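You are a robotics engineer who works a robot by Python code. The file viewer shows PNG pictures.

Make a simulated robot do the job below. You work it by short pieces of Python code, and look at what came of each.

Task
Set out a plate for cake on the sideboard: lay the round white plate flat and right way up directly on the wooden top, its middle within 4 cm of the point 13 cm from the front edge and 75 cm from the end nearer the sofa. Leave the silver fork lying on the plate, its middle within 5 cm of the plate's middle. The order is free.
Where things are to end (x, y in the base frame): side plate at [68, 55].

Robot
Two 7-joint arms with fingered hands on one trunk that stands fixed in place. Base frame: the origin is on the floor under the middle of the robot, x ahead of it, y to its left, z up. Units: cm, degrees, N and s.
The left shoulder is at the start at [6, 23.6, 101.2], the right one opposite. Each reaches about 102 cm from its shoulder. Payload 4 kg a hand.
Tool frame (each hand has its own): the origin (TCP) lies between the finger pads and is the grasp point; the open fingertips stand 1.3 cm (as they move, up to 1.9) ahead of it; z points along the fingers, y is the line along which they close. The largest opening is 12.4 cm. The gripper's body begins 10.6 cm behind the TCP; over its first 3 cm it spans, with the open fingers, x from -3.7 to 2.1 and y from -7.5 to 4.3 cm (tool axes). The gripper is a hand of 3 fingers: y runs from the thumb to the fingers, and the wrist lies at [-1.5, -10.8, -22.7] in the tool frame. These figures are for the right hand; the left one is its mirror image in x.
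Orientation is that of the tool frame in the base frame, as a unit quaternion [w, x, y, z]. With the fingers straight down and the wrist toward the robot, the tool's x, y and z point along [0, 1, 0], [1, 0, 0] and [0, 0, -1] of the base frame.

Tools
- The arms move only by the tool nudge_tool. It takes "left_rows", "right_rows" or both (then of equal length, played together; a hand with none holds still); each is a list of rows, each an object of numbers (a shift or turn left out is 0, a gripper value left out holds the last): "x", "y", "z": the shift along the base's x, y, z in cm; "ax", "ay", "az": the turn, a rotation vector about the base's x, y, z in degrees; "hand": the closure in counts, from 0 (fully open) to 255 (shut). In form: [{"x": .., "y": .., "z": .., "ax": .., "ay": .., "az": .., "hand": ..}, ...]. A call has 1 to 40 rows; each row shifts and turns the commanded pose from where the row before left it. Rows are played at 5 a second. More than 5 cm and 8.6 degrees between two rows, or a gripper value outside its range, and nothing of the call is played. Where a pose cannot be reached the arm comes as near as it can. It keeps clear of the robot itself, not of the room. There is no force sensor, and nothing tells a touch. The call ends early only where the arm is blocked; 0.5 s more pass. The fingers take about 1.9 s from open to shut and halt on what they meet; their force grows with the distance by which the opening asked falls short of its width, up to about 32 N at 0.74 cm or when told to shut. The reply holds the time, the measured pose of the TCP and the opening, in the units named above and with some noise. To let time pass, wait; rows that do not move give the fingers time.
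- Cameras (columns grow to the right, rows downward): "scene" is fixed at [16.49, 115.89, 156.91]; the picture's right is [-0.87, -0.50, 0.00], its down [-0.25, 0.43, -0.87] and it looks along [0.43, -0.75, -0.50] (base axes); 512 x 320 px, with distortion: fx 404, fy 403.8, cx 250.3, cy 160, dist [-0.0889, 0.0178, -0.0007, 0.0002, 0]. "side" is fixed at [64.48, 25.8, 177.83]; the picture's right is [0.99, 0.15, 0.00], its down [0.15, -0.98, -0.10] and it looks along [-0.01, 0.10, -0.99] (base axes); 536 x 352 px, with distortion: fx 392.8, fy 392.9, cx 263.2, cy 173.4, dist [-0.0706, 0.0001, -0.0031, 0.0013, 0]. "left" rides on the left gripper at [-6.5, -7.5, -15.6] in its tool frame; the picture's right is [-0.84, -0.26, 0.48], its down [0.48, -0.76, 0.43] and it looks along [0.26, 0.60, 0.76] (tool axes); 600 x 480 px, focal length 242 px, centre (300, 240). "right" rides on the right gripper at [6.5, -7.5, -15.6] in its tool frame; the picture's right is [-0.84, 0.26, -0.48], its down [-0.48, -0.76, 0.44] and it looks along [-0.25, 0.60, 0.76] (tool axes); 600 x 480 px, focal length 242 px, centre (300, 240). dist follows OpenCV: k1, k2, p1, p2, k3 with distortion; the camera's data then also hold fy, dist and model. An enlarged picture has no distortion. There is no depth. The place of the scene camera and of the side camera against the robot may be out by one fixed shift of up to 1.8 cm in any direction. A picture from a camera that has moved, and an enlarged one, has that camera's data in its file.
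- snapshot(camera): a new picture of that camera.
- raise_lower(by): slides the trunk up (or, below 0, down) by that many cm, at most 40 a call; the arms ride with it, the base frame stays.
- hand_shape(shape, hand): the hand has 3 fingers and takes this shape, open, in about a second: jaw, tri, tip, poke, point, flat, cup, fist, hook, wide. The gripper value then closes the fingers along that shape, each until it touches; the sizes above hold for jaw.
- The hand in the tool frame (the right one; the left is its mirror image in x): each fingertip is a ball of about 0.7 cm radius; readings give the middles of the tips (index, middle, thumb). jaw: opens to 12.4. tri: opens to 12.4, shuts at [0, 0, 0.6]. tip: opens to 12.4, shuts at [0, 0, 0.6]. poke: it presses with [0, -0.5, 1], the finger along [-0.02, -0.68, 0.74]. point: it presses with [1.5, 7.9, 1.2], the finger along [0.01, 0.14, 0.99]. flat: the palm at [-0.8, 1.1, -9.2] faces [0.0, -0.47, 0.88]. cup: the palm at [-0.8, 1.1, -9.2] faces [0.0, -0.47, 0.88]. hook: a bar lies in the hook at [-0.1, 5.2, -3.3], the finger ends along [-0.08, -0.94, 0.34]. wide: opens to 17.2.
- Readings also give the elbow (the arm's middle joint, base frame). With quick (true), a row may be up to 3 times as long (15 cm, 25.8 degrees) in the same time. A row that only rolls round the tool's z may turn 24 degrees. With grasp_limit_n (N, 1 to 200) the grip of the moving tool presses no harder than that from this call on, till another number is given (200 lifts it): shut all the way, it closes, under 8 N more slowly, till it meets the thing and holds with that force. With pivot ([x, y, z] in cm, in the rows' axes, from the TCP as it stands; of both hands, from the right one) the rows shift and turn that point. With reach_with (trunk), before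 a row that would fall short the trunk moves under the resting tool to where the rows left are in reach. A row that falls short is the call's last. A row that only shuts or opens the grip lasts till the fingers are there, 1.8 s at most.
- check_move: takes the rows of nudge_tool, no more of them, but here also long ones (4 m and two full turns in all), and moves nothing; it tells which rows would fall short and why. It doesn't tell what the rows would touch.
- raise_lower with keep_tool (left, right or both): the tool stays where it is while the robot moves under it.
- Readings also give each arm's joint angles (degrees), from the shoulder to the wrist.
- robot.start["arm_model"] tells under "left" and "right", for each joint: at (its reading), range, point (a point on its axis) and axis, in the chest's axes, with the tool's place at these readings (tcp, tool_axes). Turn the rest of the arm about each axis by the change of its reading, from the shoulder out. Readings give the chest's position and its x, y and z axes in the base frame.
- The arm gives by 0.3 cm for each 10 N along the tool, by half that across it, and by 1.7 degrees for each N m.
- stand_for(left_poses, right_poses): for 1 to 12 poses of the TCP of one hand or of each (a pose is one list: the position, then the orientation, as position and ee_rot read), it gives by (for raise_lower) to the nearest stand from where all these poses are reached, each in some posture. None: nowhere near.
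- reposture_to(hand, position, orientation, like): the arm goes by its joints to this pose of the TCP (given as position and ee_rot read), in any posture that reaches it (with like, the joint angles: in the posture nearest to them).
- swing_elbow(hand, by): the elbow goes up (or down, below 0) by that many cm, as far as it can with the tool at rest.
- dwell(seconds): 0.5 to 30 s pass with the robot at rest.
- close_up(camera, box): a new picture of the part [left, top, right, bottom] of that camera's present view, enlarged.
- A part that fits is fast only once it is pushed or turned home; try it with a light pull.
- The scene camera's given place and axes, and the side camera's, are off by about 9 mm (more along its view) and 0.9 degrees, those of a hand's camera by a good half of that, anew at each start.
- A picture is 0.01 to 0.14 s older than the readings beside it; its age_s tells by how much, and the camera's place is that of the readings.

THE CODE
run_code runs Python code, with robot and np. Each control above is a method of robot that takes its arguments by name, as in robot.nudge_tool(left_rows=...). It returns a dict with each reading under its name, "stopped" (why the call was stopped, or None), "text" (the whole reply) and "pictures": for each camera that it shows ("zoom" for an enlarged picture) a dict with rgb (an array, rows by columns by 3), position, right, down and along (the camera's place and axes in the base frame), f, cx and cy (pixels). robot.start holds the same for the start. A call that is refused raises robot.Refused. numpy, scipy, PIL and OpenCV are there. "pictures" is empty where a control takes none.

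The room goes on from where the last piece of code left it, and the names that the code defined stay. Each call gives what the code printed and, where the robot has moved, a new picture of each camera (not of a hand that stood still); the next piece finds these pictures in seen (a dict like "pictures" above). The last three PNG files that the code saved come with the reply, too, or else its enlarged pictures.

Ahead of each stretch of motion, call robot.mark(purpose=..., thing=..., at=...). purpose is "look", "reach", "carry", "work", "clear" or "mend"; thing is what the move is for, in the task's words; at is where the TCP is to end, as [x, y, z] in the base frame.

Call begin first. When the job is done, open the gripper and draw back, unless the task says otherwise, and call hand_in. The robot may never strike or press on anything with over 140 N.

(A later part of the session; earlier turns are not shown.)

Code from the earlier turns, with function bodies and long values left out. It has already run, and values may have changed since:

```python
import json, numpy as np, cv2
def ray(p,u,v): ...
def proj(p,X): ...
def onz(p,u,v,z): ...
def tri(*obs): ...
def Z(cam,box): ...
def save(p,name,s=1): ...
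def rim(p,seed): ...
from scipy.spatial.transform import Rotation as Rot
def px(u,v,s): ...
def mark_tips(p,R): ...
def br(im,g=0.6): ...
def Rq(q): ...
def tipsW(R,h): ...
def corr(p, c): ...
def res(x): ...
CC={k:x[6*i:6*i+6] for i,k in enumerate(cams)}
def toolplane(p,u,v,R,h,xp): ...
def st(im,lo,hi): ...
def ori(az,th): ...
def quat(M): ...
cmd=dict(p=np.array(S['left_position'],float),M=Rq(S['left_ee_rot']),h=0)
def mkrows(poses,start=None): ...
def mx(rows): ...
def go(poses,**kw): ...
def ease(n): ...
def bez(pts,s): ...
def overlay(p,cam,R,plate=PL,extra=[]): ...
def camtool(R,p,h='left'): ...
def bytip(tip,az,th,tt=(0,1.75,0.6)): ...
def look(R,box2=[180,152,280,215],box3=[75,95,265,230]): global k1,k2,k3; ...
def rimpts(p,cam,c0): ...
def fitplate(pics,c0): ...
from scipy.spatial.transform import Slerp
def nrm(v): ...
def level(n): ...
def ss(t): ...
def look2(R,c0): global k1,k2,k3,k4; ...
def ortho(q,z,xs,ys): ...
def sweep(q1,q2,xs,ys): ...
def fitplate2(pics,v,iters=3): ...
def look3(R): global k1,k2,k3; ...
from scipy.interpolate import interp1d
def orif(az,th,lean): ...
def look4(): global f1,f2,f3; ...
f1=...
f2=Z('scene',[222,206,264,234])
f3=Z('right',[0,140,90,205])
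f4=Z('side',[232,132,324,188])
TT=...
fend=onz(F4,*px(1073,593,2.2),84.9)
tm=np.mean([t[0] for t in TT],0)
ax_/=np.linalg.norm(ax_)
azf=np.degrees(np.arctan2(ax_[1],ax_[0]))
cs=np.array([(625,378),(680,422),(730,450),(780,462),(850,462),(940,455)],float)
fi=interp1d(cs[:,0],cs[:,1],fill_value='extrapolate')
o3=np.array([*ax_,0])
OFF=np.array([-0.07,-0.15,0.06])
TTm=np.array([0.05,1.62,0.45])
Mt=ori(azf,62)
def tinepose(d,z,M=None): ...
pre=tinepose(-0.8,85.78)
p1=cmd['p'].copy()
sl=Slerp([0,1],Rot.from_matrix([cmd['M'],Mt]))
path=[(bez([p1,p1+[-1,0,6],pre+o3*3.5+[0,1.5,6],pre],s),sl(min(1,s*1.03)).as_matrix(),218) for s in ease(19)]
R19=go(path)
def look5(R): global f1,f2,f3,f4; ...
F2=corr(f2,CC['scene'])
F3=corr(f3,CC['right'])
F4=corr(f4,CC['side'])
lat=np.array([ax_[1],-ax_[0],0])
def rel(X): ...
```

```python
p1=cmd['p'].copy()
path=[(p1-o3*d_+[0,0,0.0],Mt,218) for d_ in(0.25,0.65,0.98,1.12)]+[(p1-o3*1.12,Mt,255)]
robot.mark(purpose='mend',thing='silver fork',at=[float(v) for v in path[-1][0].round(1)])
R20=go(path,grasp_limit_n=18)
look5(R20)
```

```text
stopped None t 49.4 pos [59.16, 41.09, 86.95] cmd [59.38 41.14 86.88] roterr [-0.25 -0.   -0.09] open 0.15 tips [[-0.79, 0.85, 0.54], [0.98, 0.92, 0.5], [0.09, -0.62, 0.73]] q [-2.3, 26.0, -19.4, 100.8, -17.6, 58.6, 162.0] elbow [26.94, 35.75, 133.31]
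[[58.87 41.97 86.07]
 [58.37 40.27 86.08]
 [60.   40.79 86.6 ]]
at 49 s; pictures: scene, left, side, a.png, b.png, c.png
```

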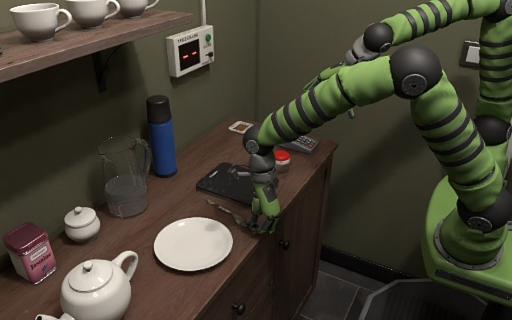

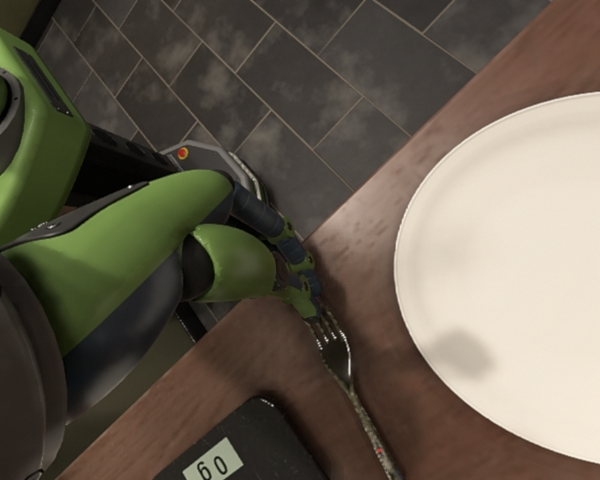

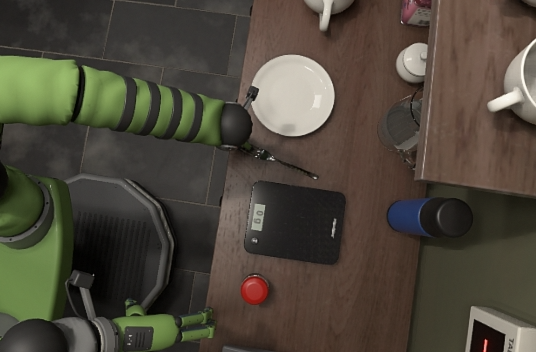

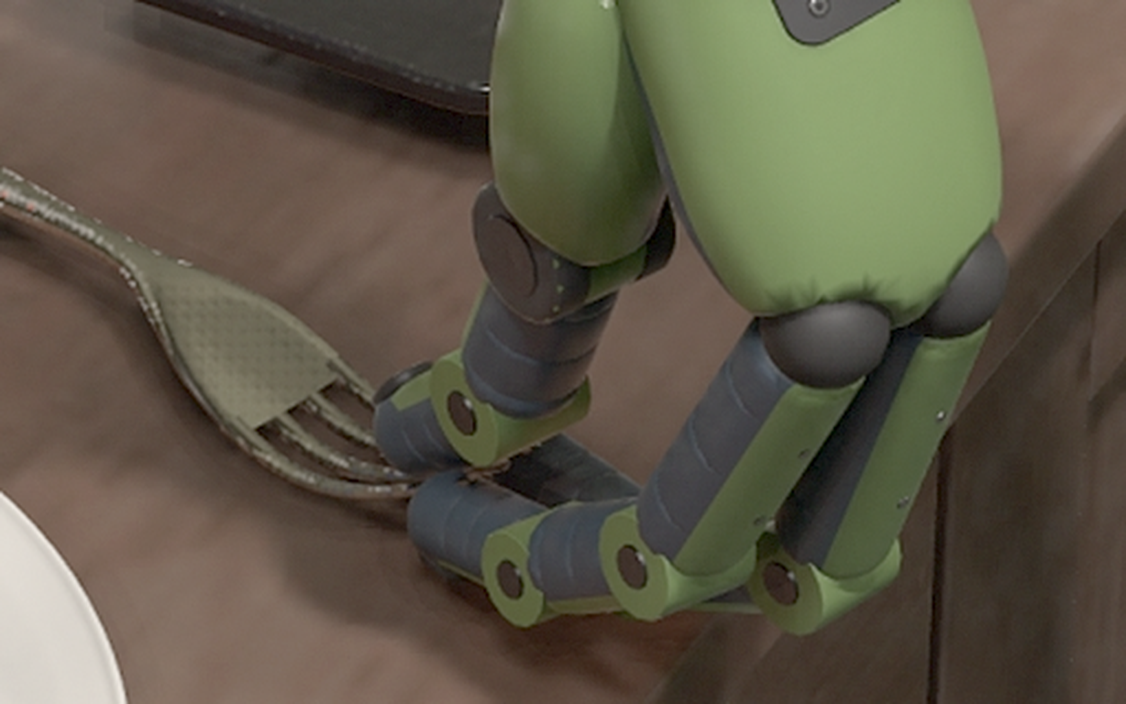

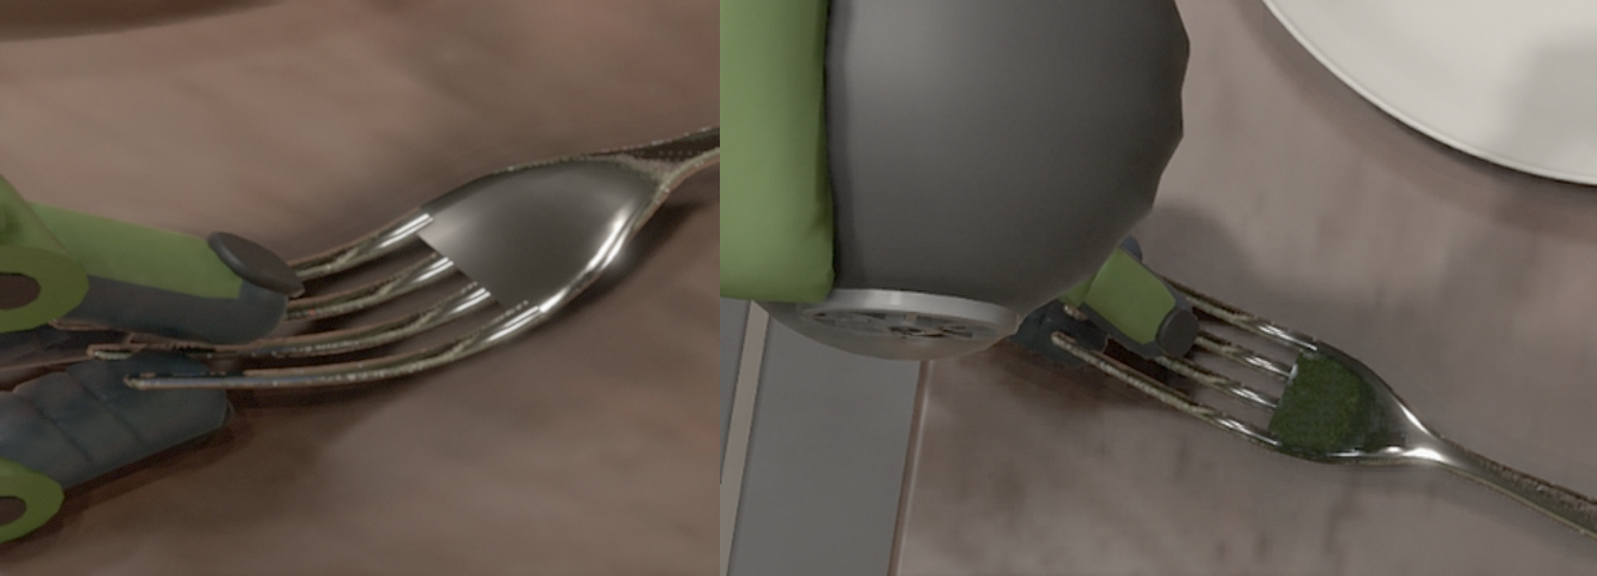

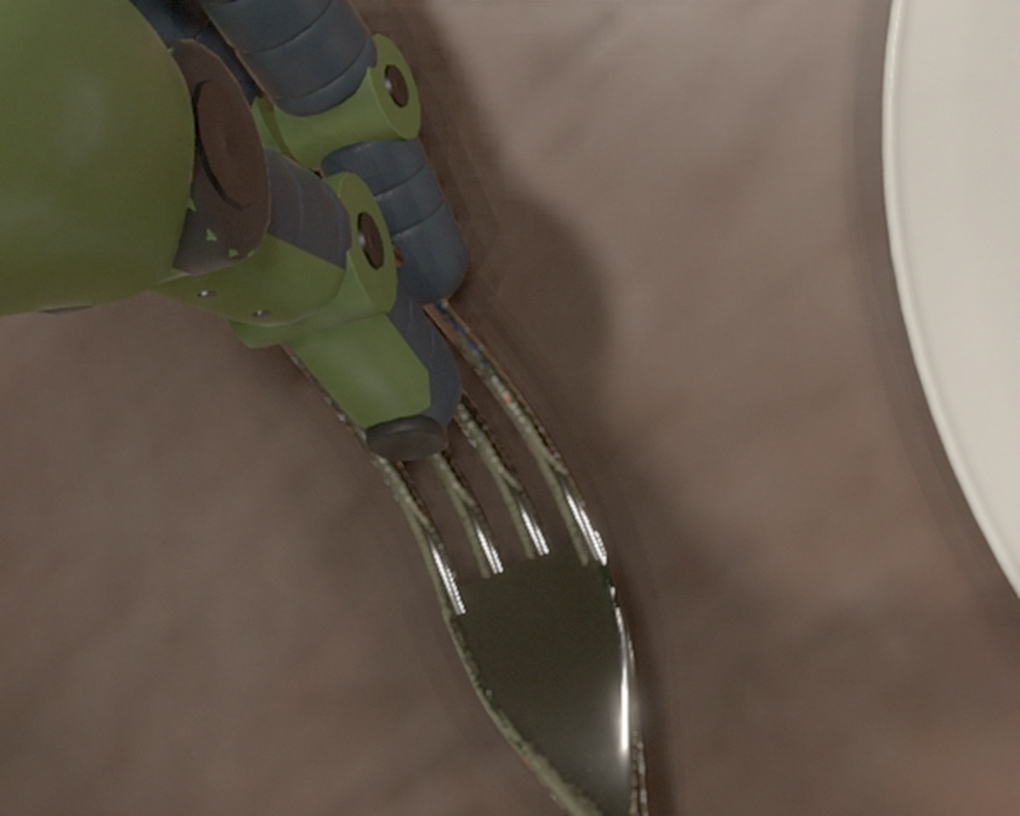

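```python
h2=Z('scene',[240,215,266,233]);h3=Z('right',[0,162,50,202]);h1=Z('left',[285,265,355,345])
save(br(h2['rgb'],.45),'a.png',2);save(br(h3['rgb'],.45),'b.png',1.7);save(br(h1['rgb'],.45),'c.png',1.7)
F2=corr(f2,CC['scene']);F3=corr(f3,CC['right']);F4=corr(f4,CC['side'])
for n,o_ in {'tine4':[(127,382),(1054-720,338)],'tine3':[(91,352),(1066-720,311)],'baseR':[(541,308),(1274-720,444)],'baseL':[(428,213),(1315-720,346)]}.items():
    X,e=tri((F3,*px(*o_[0],1.2)),(F4,*px(*o_[1],1.636)));print(n,X,e,rel(X))
print([rel(X) for X in tipsW(R20,'left')])
```

```text
tine4 [58.34 40.17 86.84] [0.02, 0.02] d 0.79 lat -0.98 z 86.84
tine3 [58.5  40.75 86.87] [0.03, 0.03] d 0.81 lat -0.37 z 86.87
baseR [63.11 38.85 85.19] [0.02, 0.02] d 5.74 lat -1.12 z 85.19
baseL [63.67 41.   85.27] [0.03, 0.03] d 5.77 lat 1.10 z 85.27
['d 0.87 lat 0.90 z 86.07', 'd 0.79 lat -0.87 z 86.08', 'd 2.26 lat 0.02 z 86.60']
at 49 s; pictures: a.png, b.png, c.png
```

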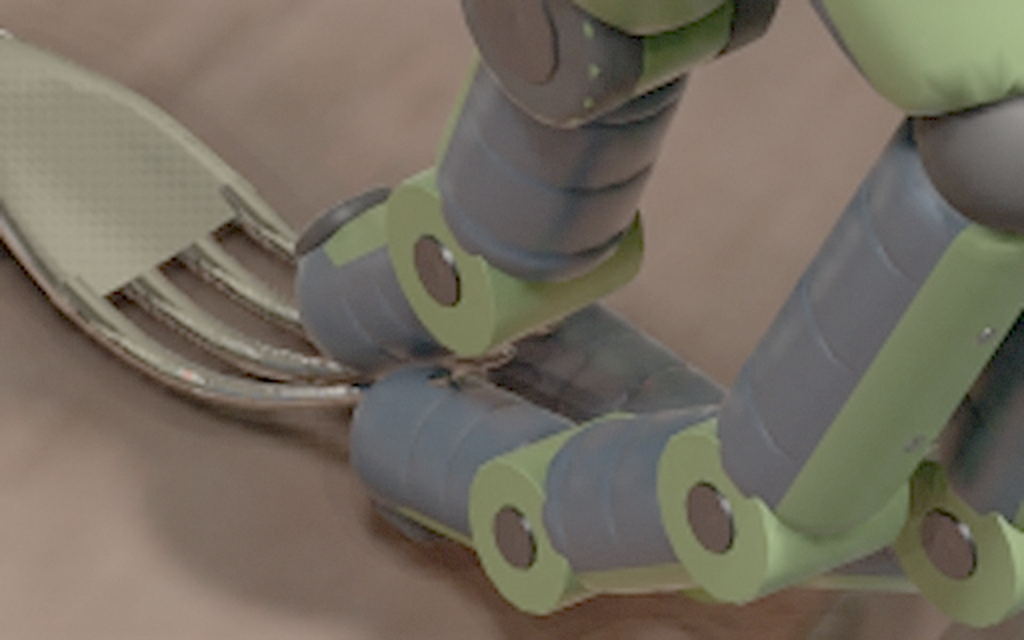

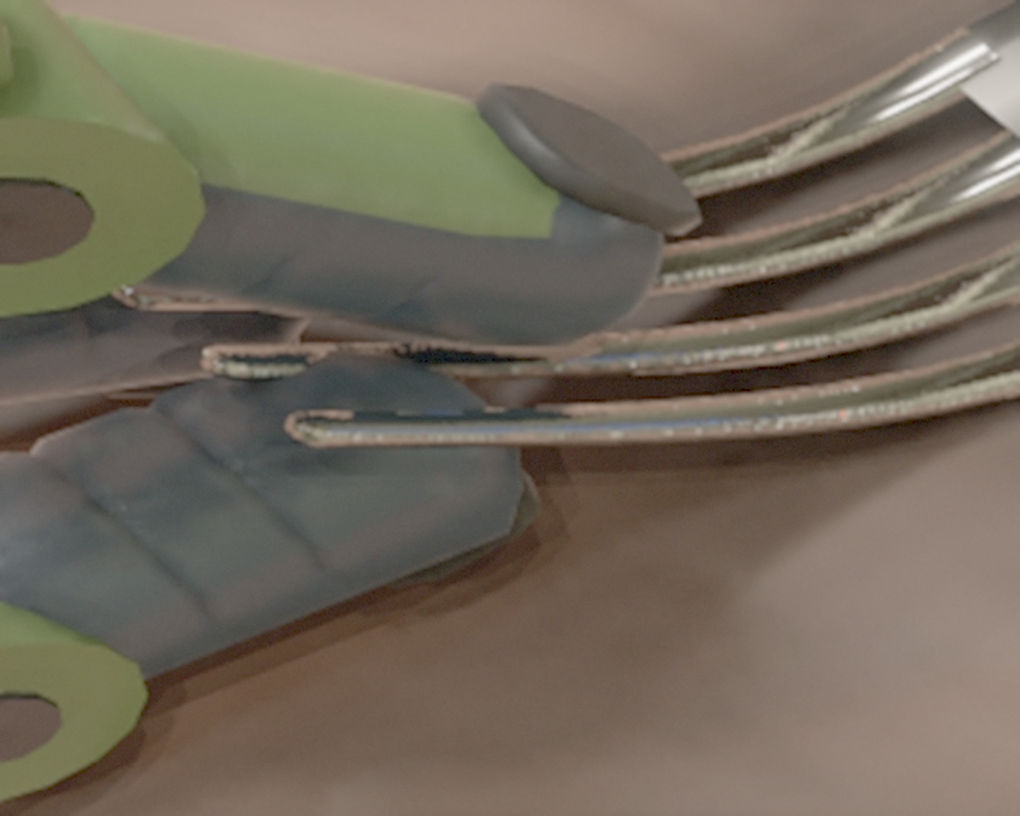

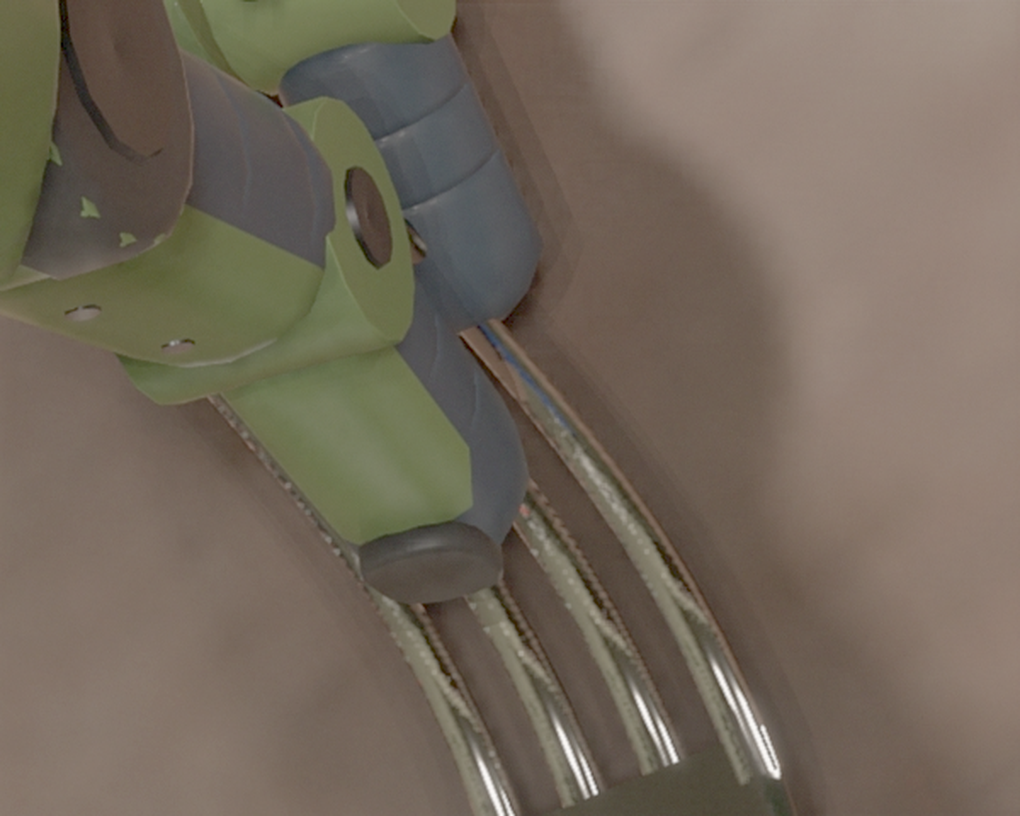

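```python
GT=np.array([0.05,0.88,0.52]);g0=cmd['p']+cmd['M']@GT;print(g0)
path=[]
for s in ease(9):
    M_=ori(azf,62-7*ss(s*2.2));g=g0+o3*5.7*s+[0,0,0.3*min(1,s*8,(1-s)*6)]
    path.append((g-M_@GT,M_,255))
robot.mark(purpose='mend',thing='silver fork',at=[float(v) for v in path[-1][0].round(1)])
R21=go(path)
def look6(R):
    global f1,f2,f3,f4
    f2=Z('scene',[236,203,300,245]);f3=Z('right',[0,150,75,215]);f4=Z('side',[205,115,305,180]);f1=Z('left',[275,255,385,385])
    save(br(f2['rgb']),'a.png',2.2);save(br(f4['rgb']),'b.png',2.2);save(br(f1['rgb']),'c.png',1.7);print(tipsW(R,'left'))
look6(R21)
```

```text
[58.85 41.21 86.01]
stopped None t 51.6 pos [53.44, 42.26, 86.98] cmd [53.74 42.51 86.94] roterr [-0.11  0.11 -0.22] open 0.19 tips [[-0.82, 0.64, 0.34], [1.02, 0.93, 0.55], [0.09, -0.62, 0.73]] q [-1.0, 16.1, -21.4, 115.3, -19.6, 46.4, 160.3] elbow [20.32, 37.43, 135.9]
[[53.32 43.13 86.33]
 [52.76 41.38 86.  ]
 [54.32 41.95 86.74]]
at 52 s; pictures: scene, left, side, a.png, b.png, c.png
```

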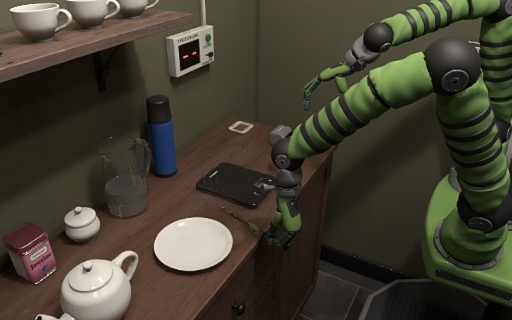

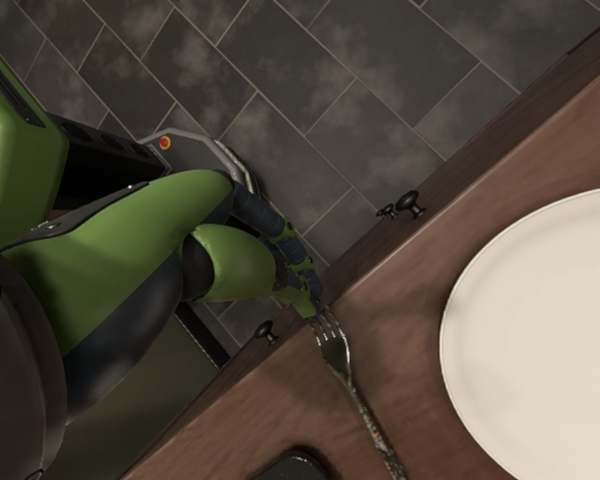

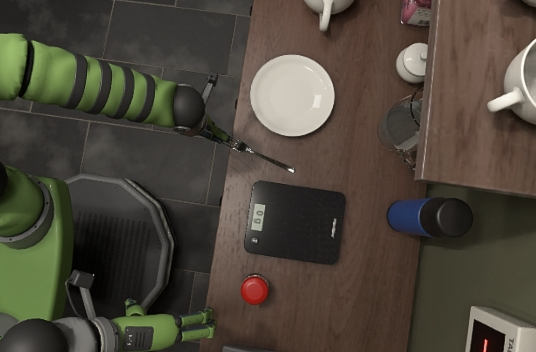

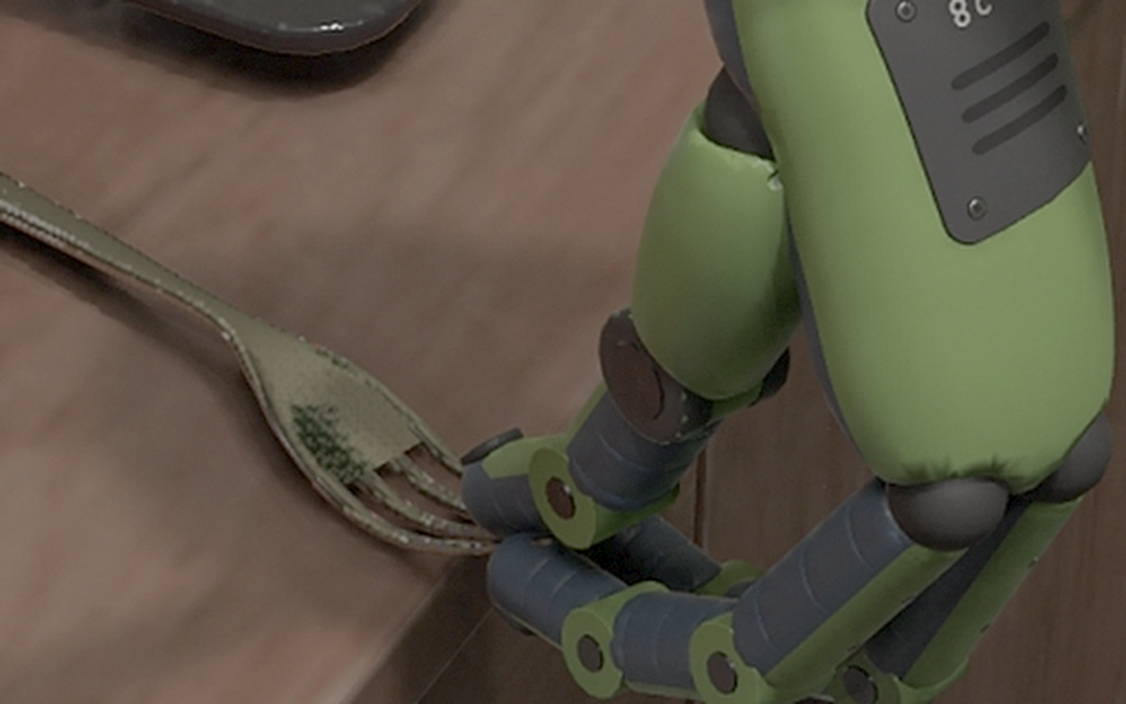

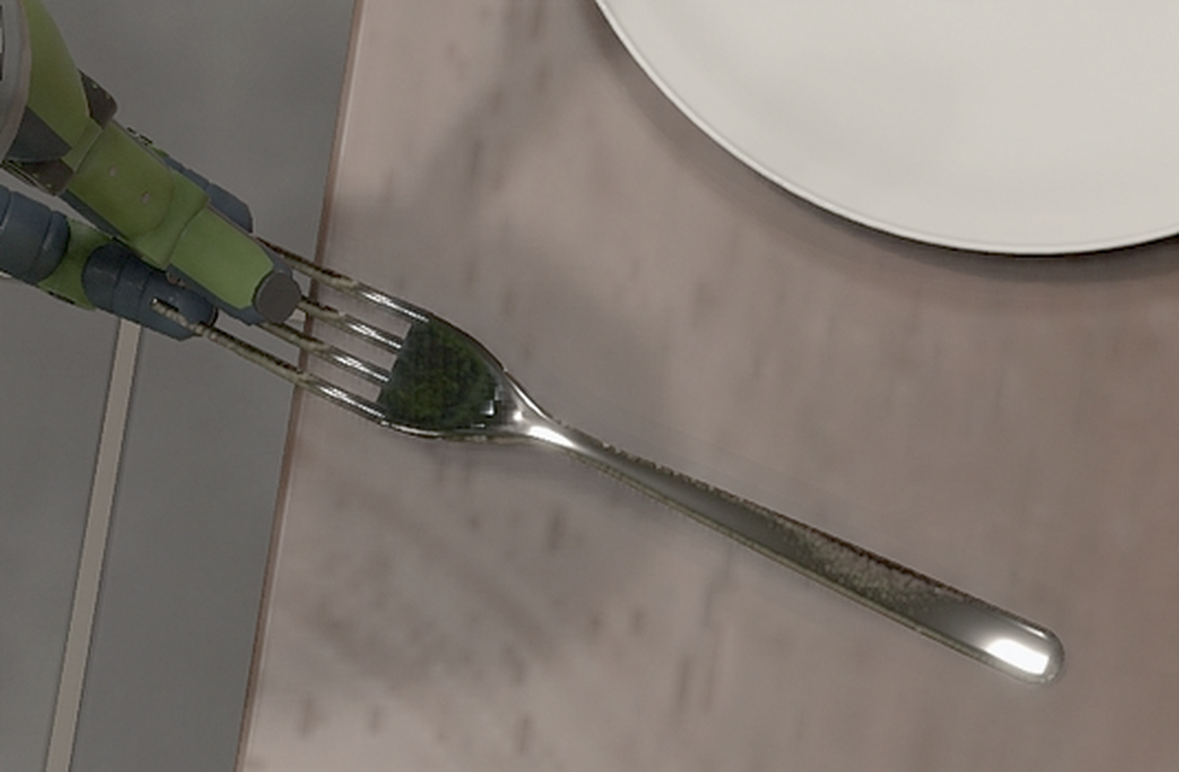

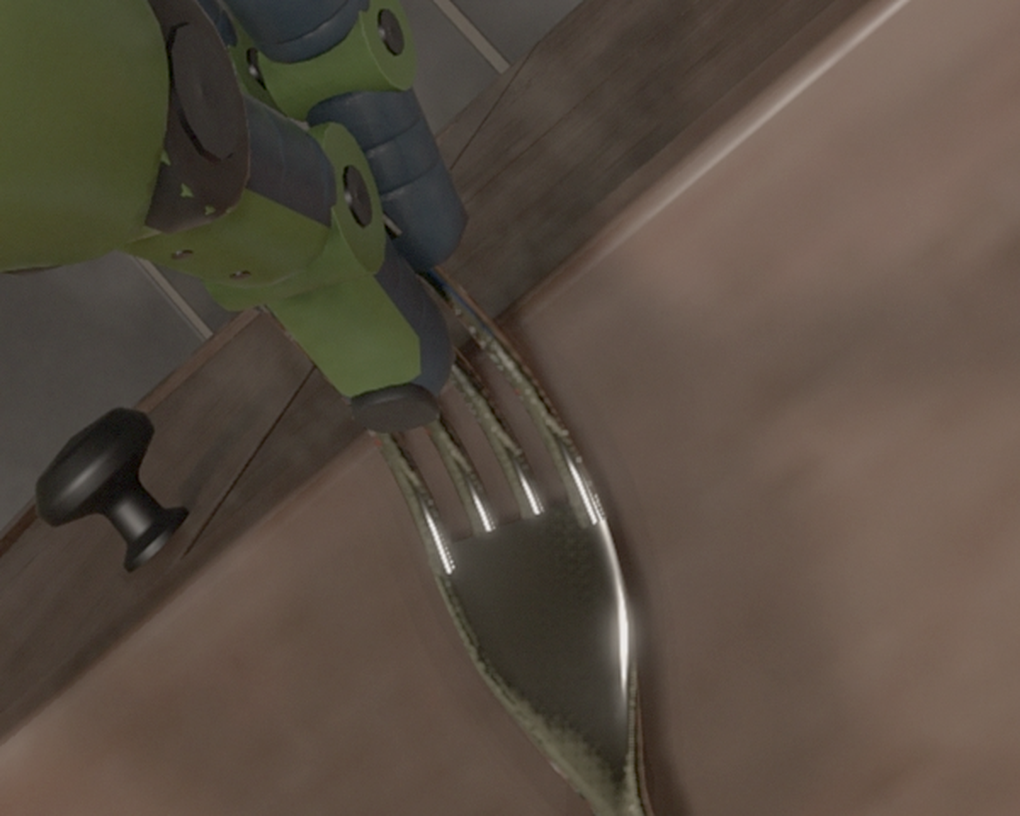

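```python
F4=corr(f4,CC['side'])
t4=onz(F4,*px(156,304,2.2),86.85);bR=onz(F4,*px(382,419,2.2),85.15);bL=onz(F4,*px(428,316,2.2),85.2);fe=onz(F4,*px(1062,661,2.2),84.9)
a2=((bR+bL)/2-fe)[:2];a2/=np.linalg.norm(a2);az2=np.degrees(np.arctan2(a2[1],a2[0]));o3=np.array([*a2,0]);lat=np.array([a2[1],-a2[0],0]);tm=t4+lat*0.98
print(t4,bR,bL,fe,az2,tm,rel((bR+bL)/2),'edge',onz(F4,*px(300,360,2.2),84.75))
print('mtip',rel(onz(F4,*px(181,304,2.2),86.0)),'thumb',rel(onz(F4,*px(262,287,2.2),86.65)),'index',rel(onz(F4,*px(220,212,2.2),86.3)))
print([rel(X) for X in tipsW(R21,'left')],rel(cmd['p']+cmd['M']@GT))
```

```text
[52.73 41.47 86.85] [57.41 40.09 85.15] [58.02 42.32 85.2 ] [71.8  37.21 84.9 ] 164.18031607345864 [53.   42.41 86.85] d 4.87 lat 0.12 z 85.18 edge [55.53 41.12 84.75]
mtip d 0.31 lat -0.66 z 86.00 thumb d 1.76 lat 0.23 z 86.65 index d 0.29 lat 1.33 z 86.30
['d 0.11 lat 0.78 z 86.33', 'd 0.05 lat -1.06 z 86.00', 'd 1.40 lat -0.08 z 86.74'] d 0.26 lat 0.23 z 86.01
at 52 s; pictures: none, as the robot has not moved
```

```python
g0=cmd['p']+cmd['M']@GT;dg=o3*(-1.05)+lat*(-0.2)+[0,0,-0.68]
path=[(cmd['p'].copy(),cmd['M'],220)]
for s in ease(5):
    M_=ori(azf+(az2-azf)*s,55);path.append((g0+dg*s-M_@GT,M_,220))
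robot.mark(purpose='mend',thing='silver fork',at=[float(v) for v in path[-1][0].round(1)])
R22=go(path)
look6(R22)
```

```text
stopped None t 54.0 pos [54.51, 41.93, 86.36] cmd [54.69 42.02 86.26] roterr [-0.16  0.2  -0.1 ] open 1.83 tips [[-0.8, 1.51, 0.32], [0.92, 1.6, 0.5], [-0.04, -1.68, 0.79]] q [-0.7, 17.8, -20.8, 114.0, -19.3, 46.2, 158.4] elbow [22.02, 37.3, 135.05]
[[53.71 42.99 85.23]
 [53.27 41.32 85.04]
 [56.28 41.47 86.67]]
at 54 s; pictures: scene, left, side, a.png, b.png, c.png
```

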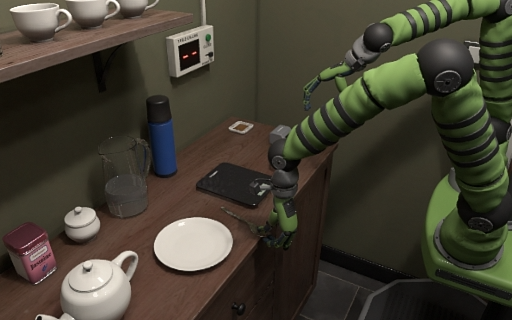

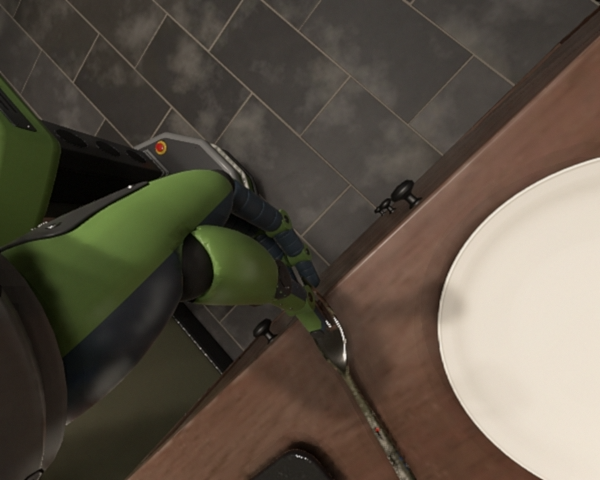

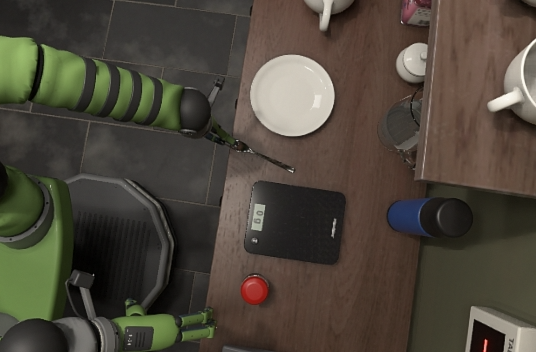

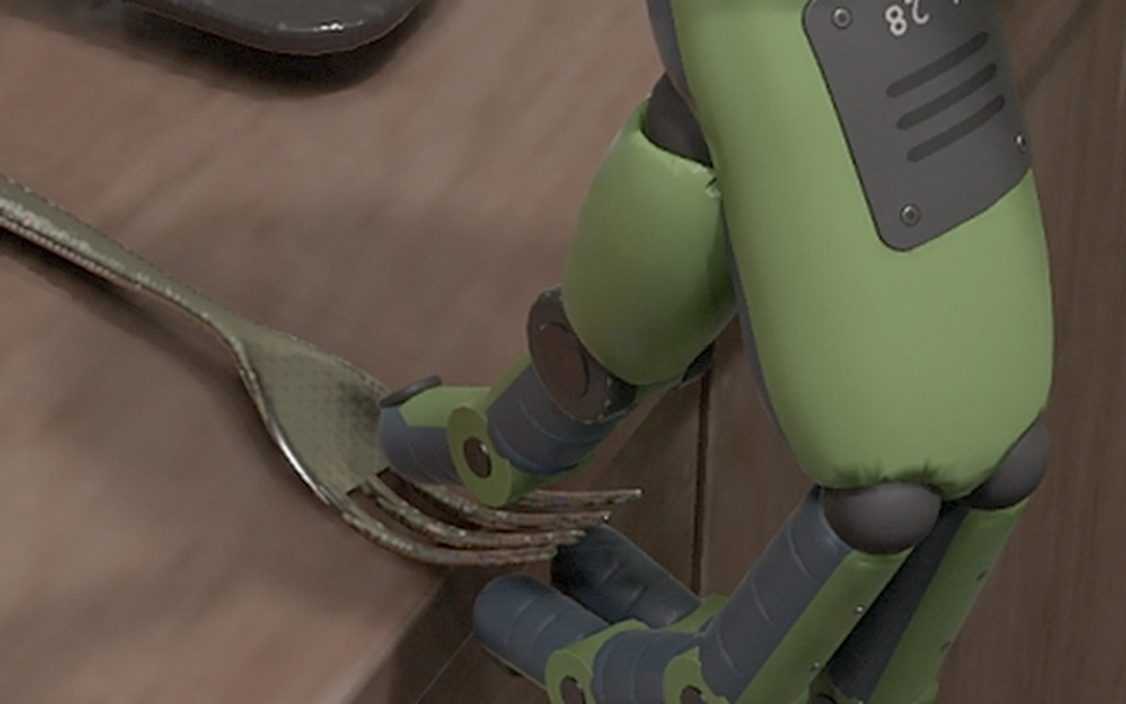

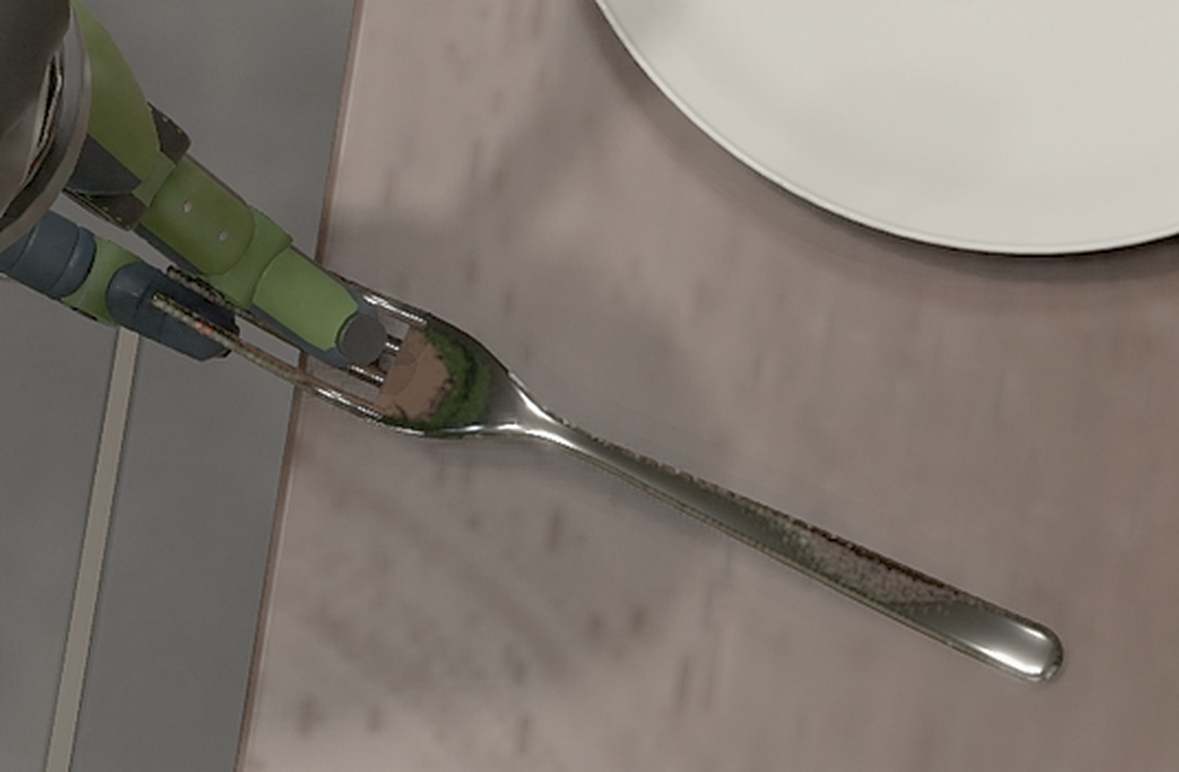

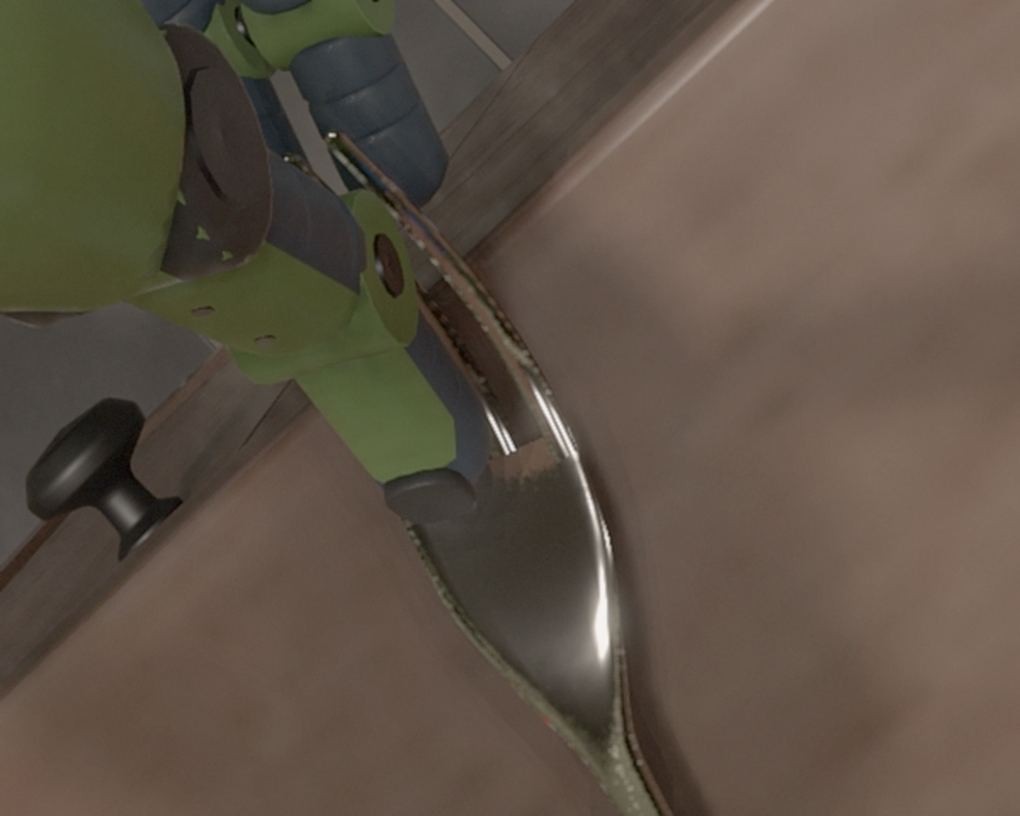

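```python
F2=corr(f2,CC['scene']);F4=corr(f4,CC['side'])
t4=tri((F2,*px(640,494,2.2)),(F4,*px(154,297,2.2)));t3=tri((F2,*px(609,517,2.2)),(F4,*px(168,269,2.2)));print(t4,t3)
tm=t3[0]+lat*0.33;print(tm)
mt=tri((F2,*px(588,565,2.2)),(F4,*px(203,323,2.2)));tt_=tri((F2,*px(418,438,2.2)),(F4,*px(346,327,2.2)))
print('mid',rel(mt[0]),mt[1],'thumb',rel(tt_[0]),tt_[1],'index',rel(onz(F2,*px(512,614,2.2),85.15)),'base',rel((onz(F4,*px(380,420,2.2),85.15)+onz(F4,*px(426,318,2.2),85.15))/2))
dl=float(np.clip(-((mt[0]-tm)@lat+0.92),-0.25,0.25));print(dl)
path=([(cmd['p']+lat*dl,cmd['M'],220)] if abs(dl)>0.1 else []);path.append((path[0][0] if path else cmd['p'].copy(),cmd['M'],255))
robot.mark(purpose='mend',thing='silver fork',at=[float(v) for v in path[-1][0].round(1)])
R23=go(path,grasp_limit_n=14)
look6(R23)
```

```text
(array([52.59, 41.54, 86.93]), [0.1, 0.1]) (array([52.78, 42.17, 86.84]), [0.08, 0.08])
[52.87 42.49 86.84]
mid d 0.80 lat -0.80 z 85.05 [0.07, 0.07] thumb d 3.71 lat 0.13 z 86.46 [0.05, 0.05] index d 0.73 lat 0.94 z 85.15 base d 4.98 lat 0.04 z 85.15
-0.12262366240666589
stopped None t 55.5 pos [54.36, 41.8, 86.44] cmd [54.66 41.9  86.26] roterr [-0.11  0.19 -0.25] open 0.13 tips [[-0.78, 0.64, 0.44], [0.86, 0.84, 0.49], [0.13, -0.75, 0.72]] q [-0.9, 17.7, -20.9, 114.3, -19.4, 46.0, 158.7] elbow [21.71, 37.16, 135.49]
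[[54.31 42.62 85.71]
 [53.73 41.08 85.56]
 [55.31 41.39 86.28]]
at 56 s; pictures: scene, left, side, a.png, b.png, c.png
```

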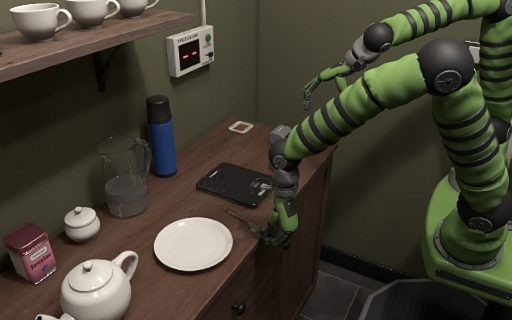

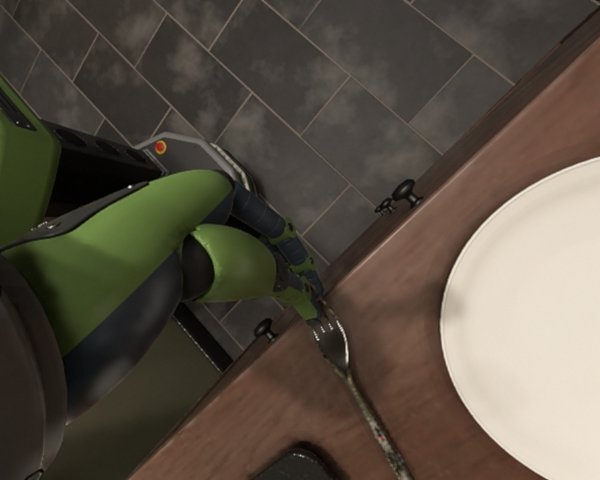

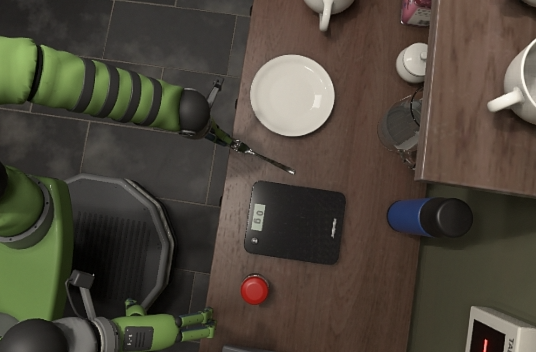

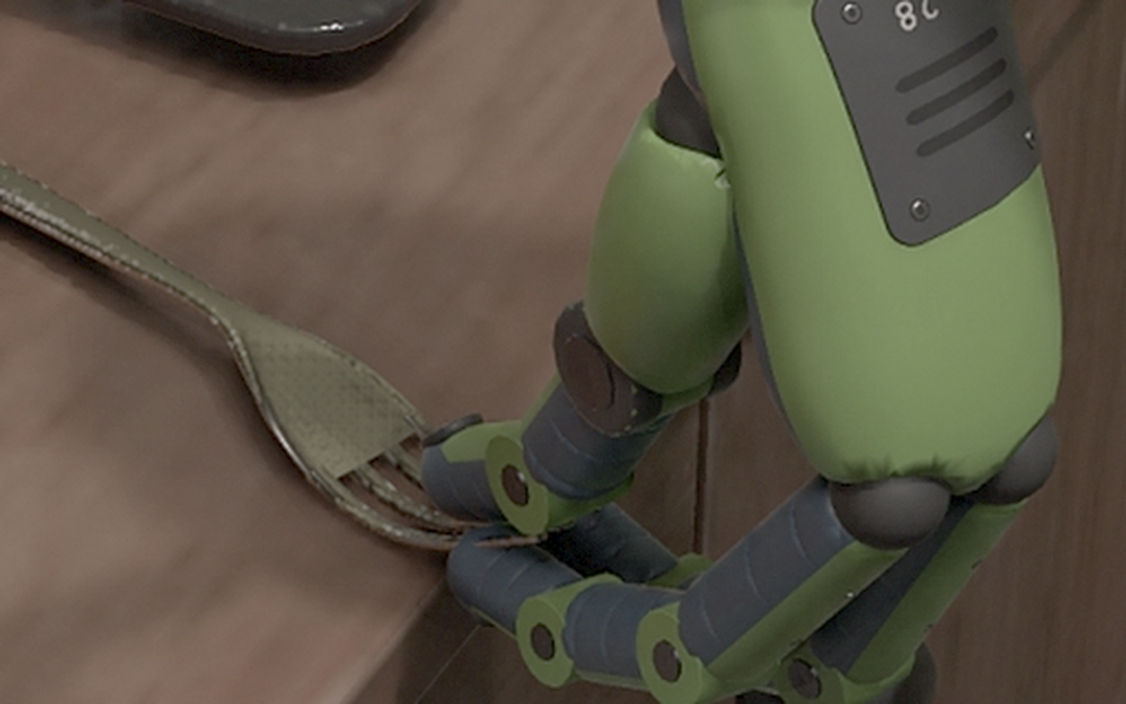

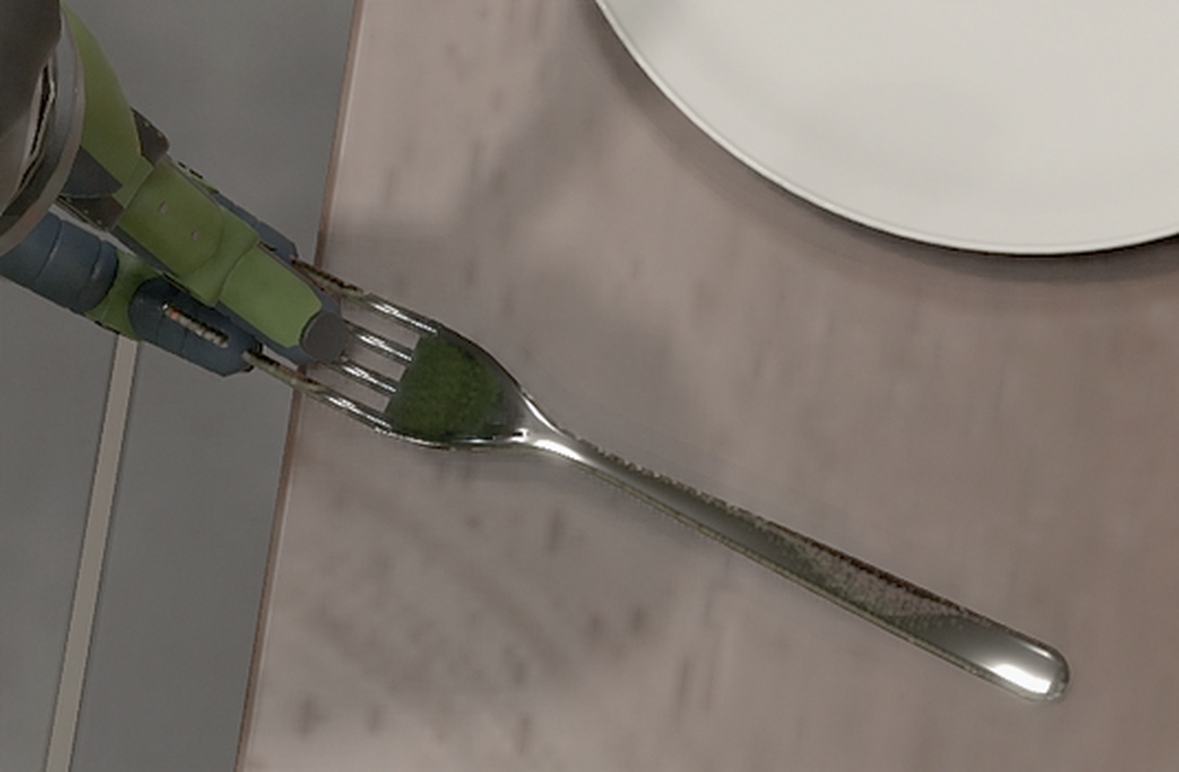

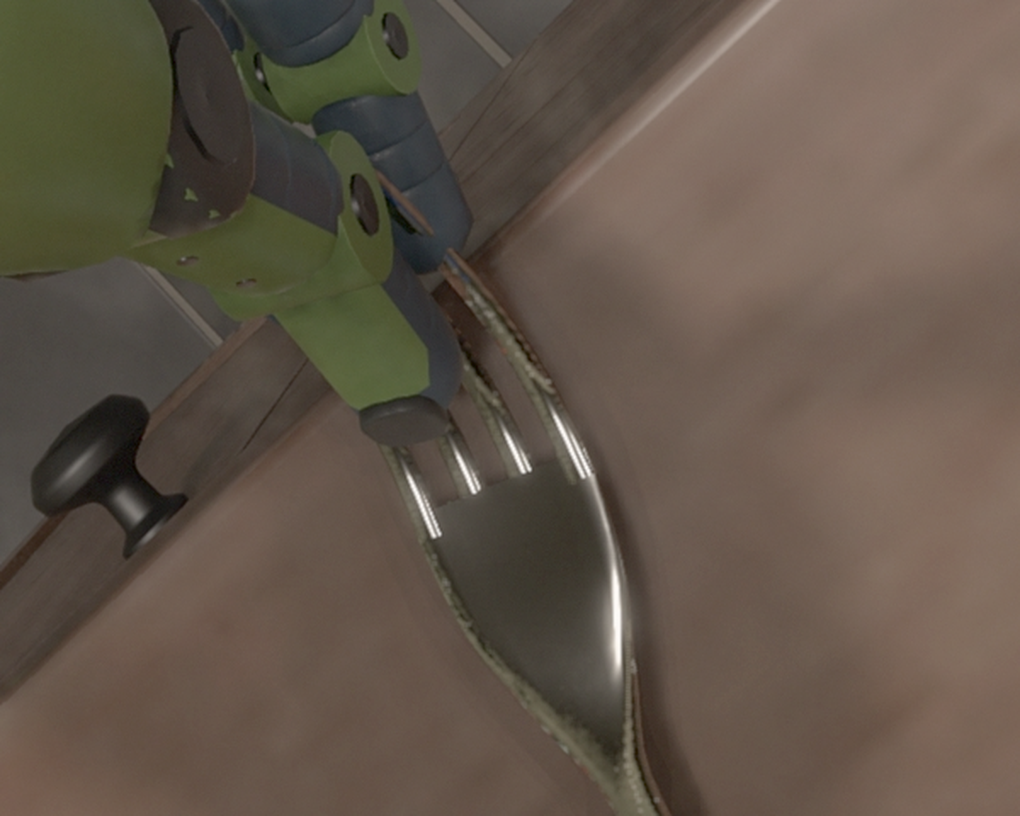

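```python
GT=np.array([0.05,0.75,0.47]);g0=cmd['p']+cmd['M']@GT
path=[]
for s in ease(6):
    M_=ori(az2,55-4*s);path.append((g0+np.array([0.5*s*s,0.3*s*s,2.6*s])-M_@GT,M_,255))
robot.mark(purpose='carry',thing='silver fork',at=[59.0,57.7,87.5])
R24=go(path)
f2=Z('scene',[205,185,295,245]);f4=Z('side',[205,115,305,180]);f1=Z('left',[275,255,425,480]);f3=Z('right',[0,130,130,215])
save(br(f2['rgb']),'a.png',2.2);save(br(f4['rgb']),'b.png',2.2);save(br(f1['rgb']),'c.png',1.7)
```

```text
stopped None t 57.2 pos [54.8, 42.07, 89.02] cmd [55.1  42.22 88.88] roterr [-0.17  0.16 -0.2 ] open 0.02 tips [[-0.64, 0.67, 0.53], [0.86, 0.84, 0.49], [0.04, -0.69, 0.71]] q [-0.7, 14.1, -20.5, 114.8, -18.2, 45.2, 157.0] elbow [19.1, 37.6, 136.23]
at 57 s; pictures: scene, left, side, a.png, b.png, c.png
```

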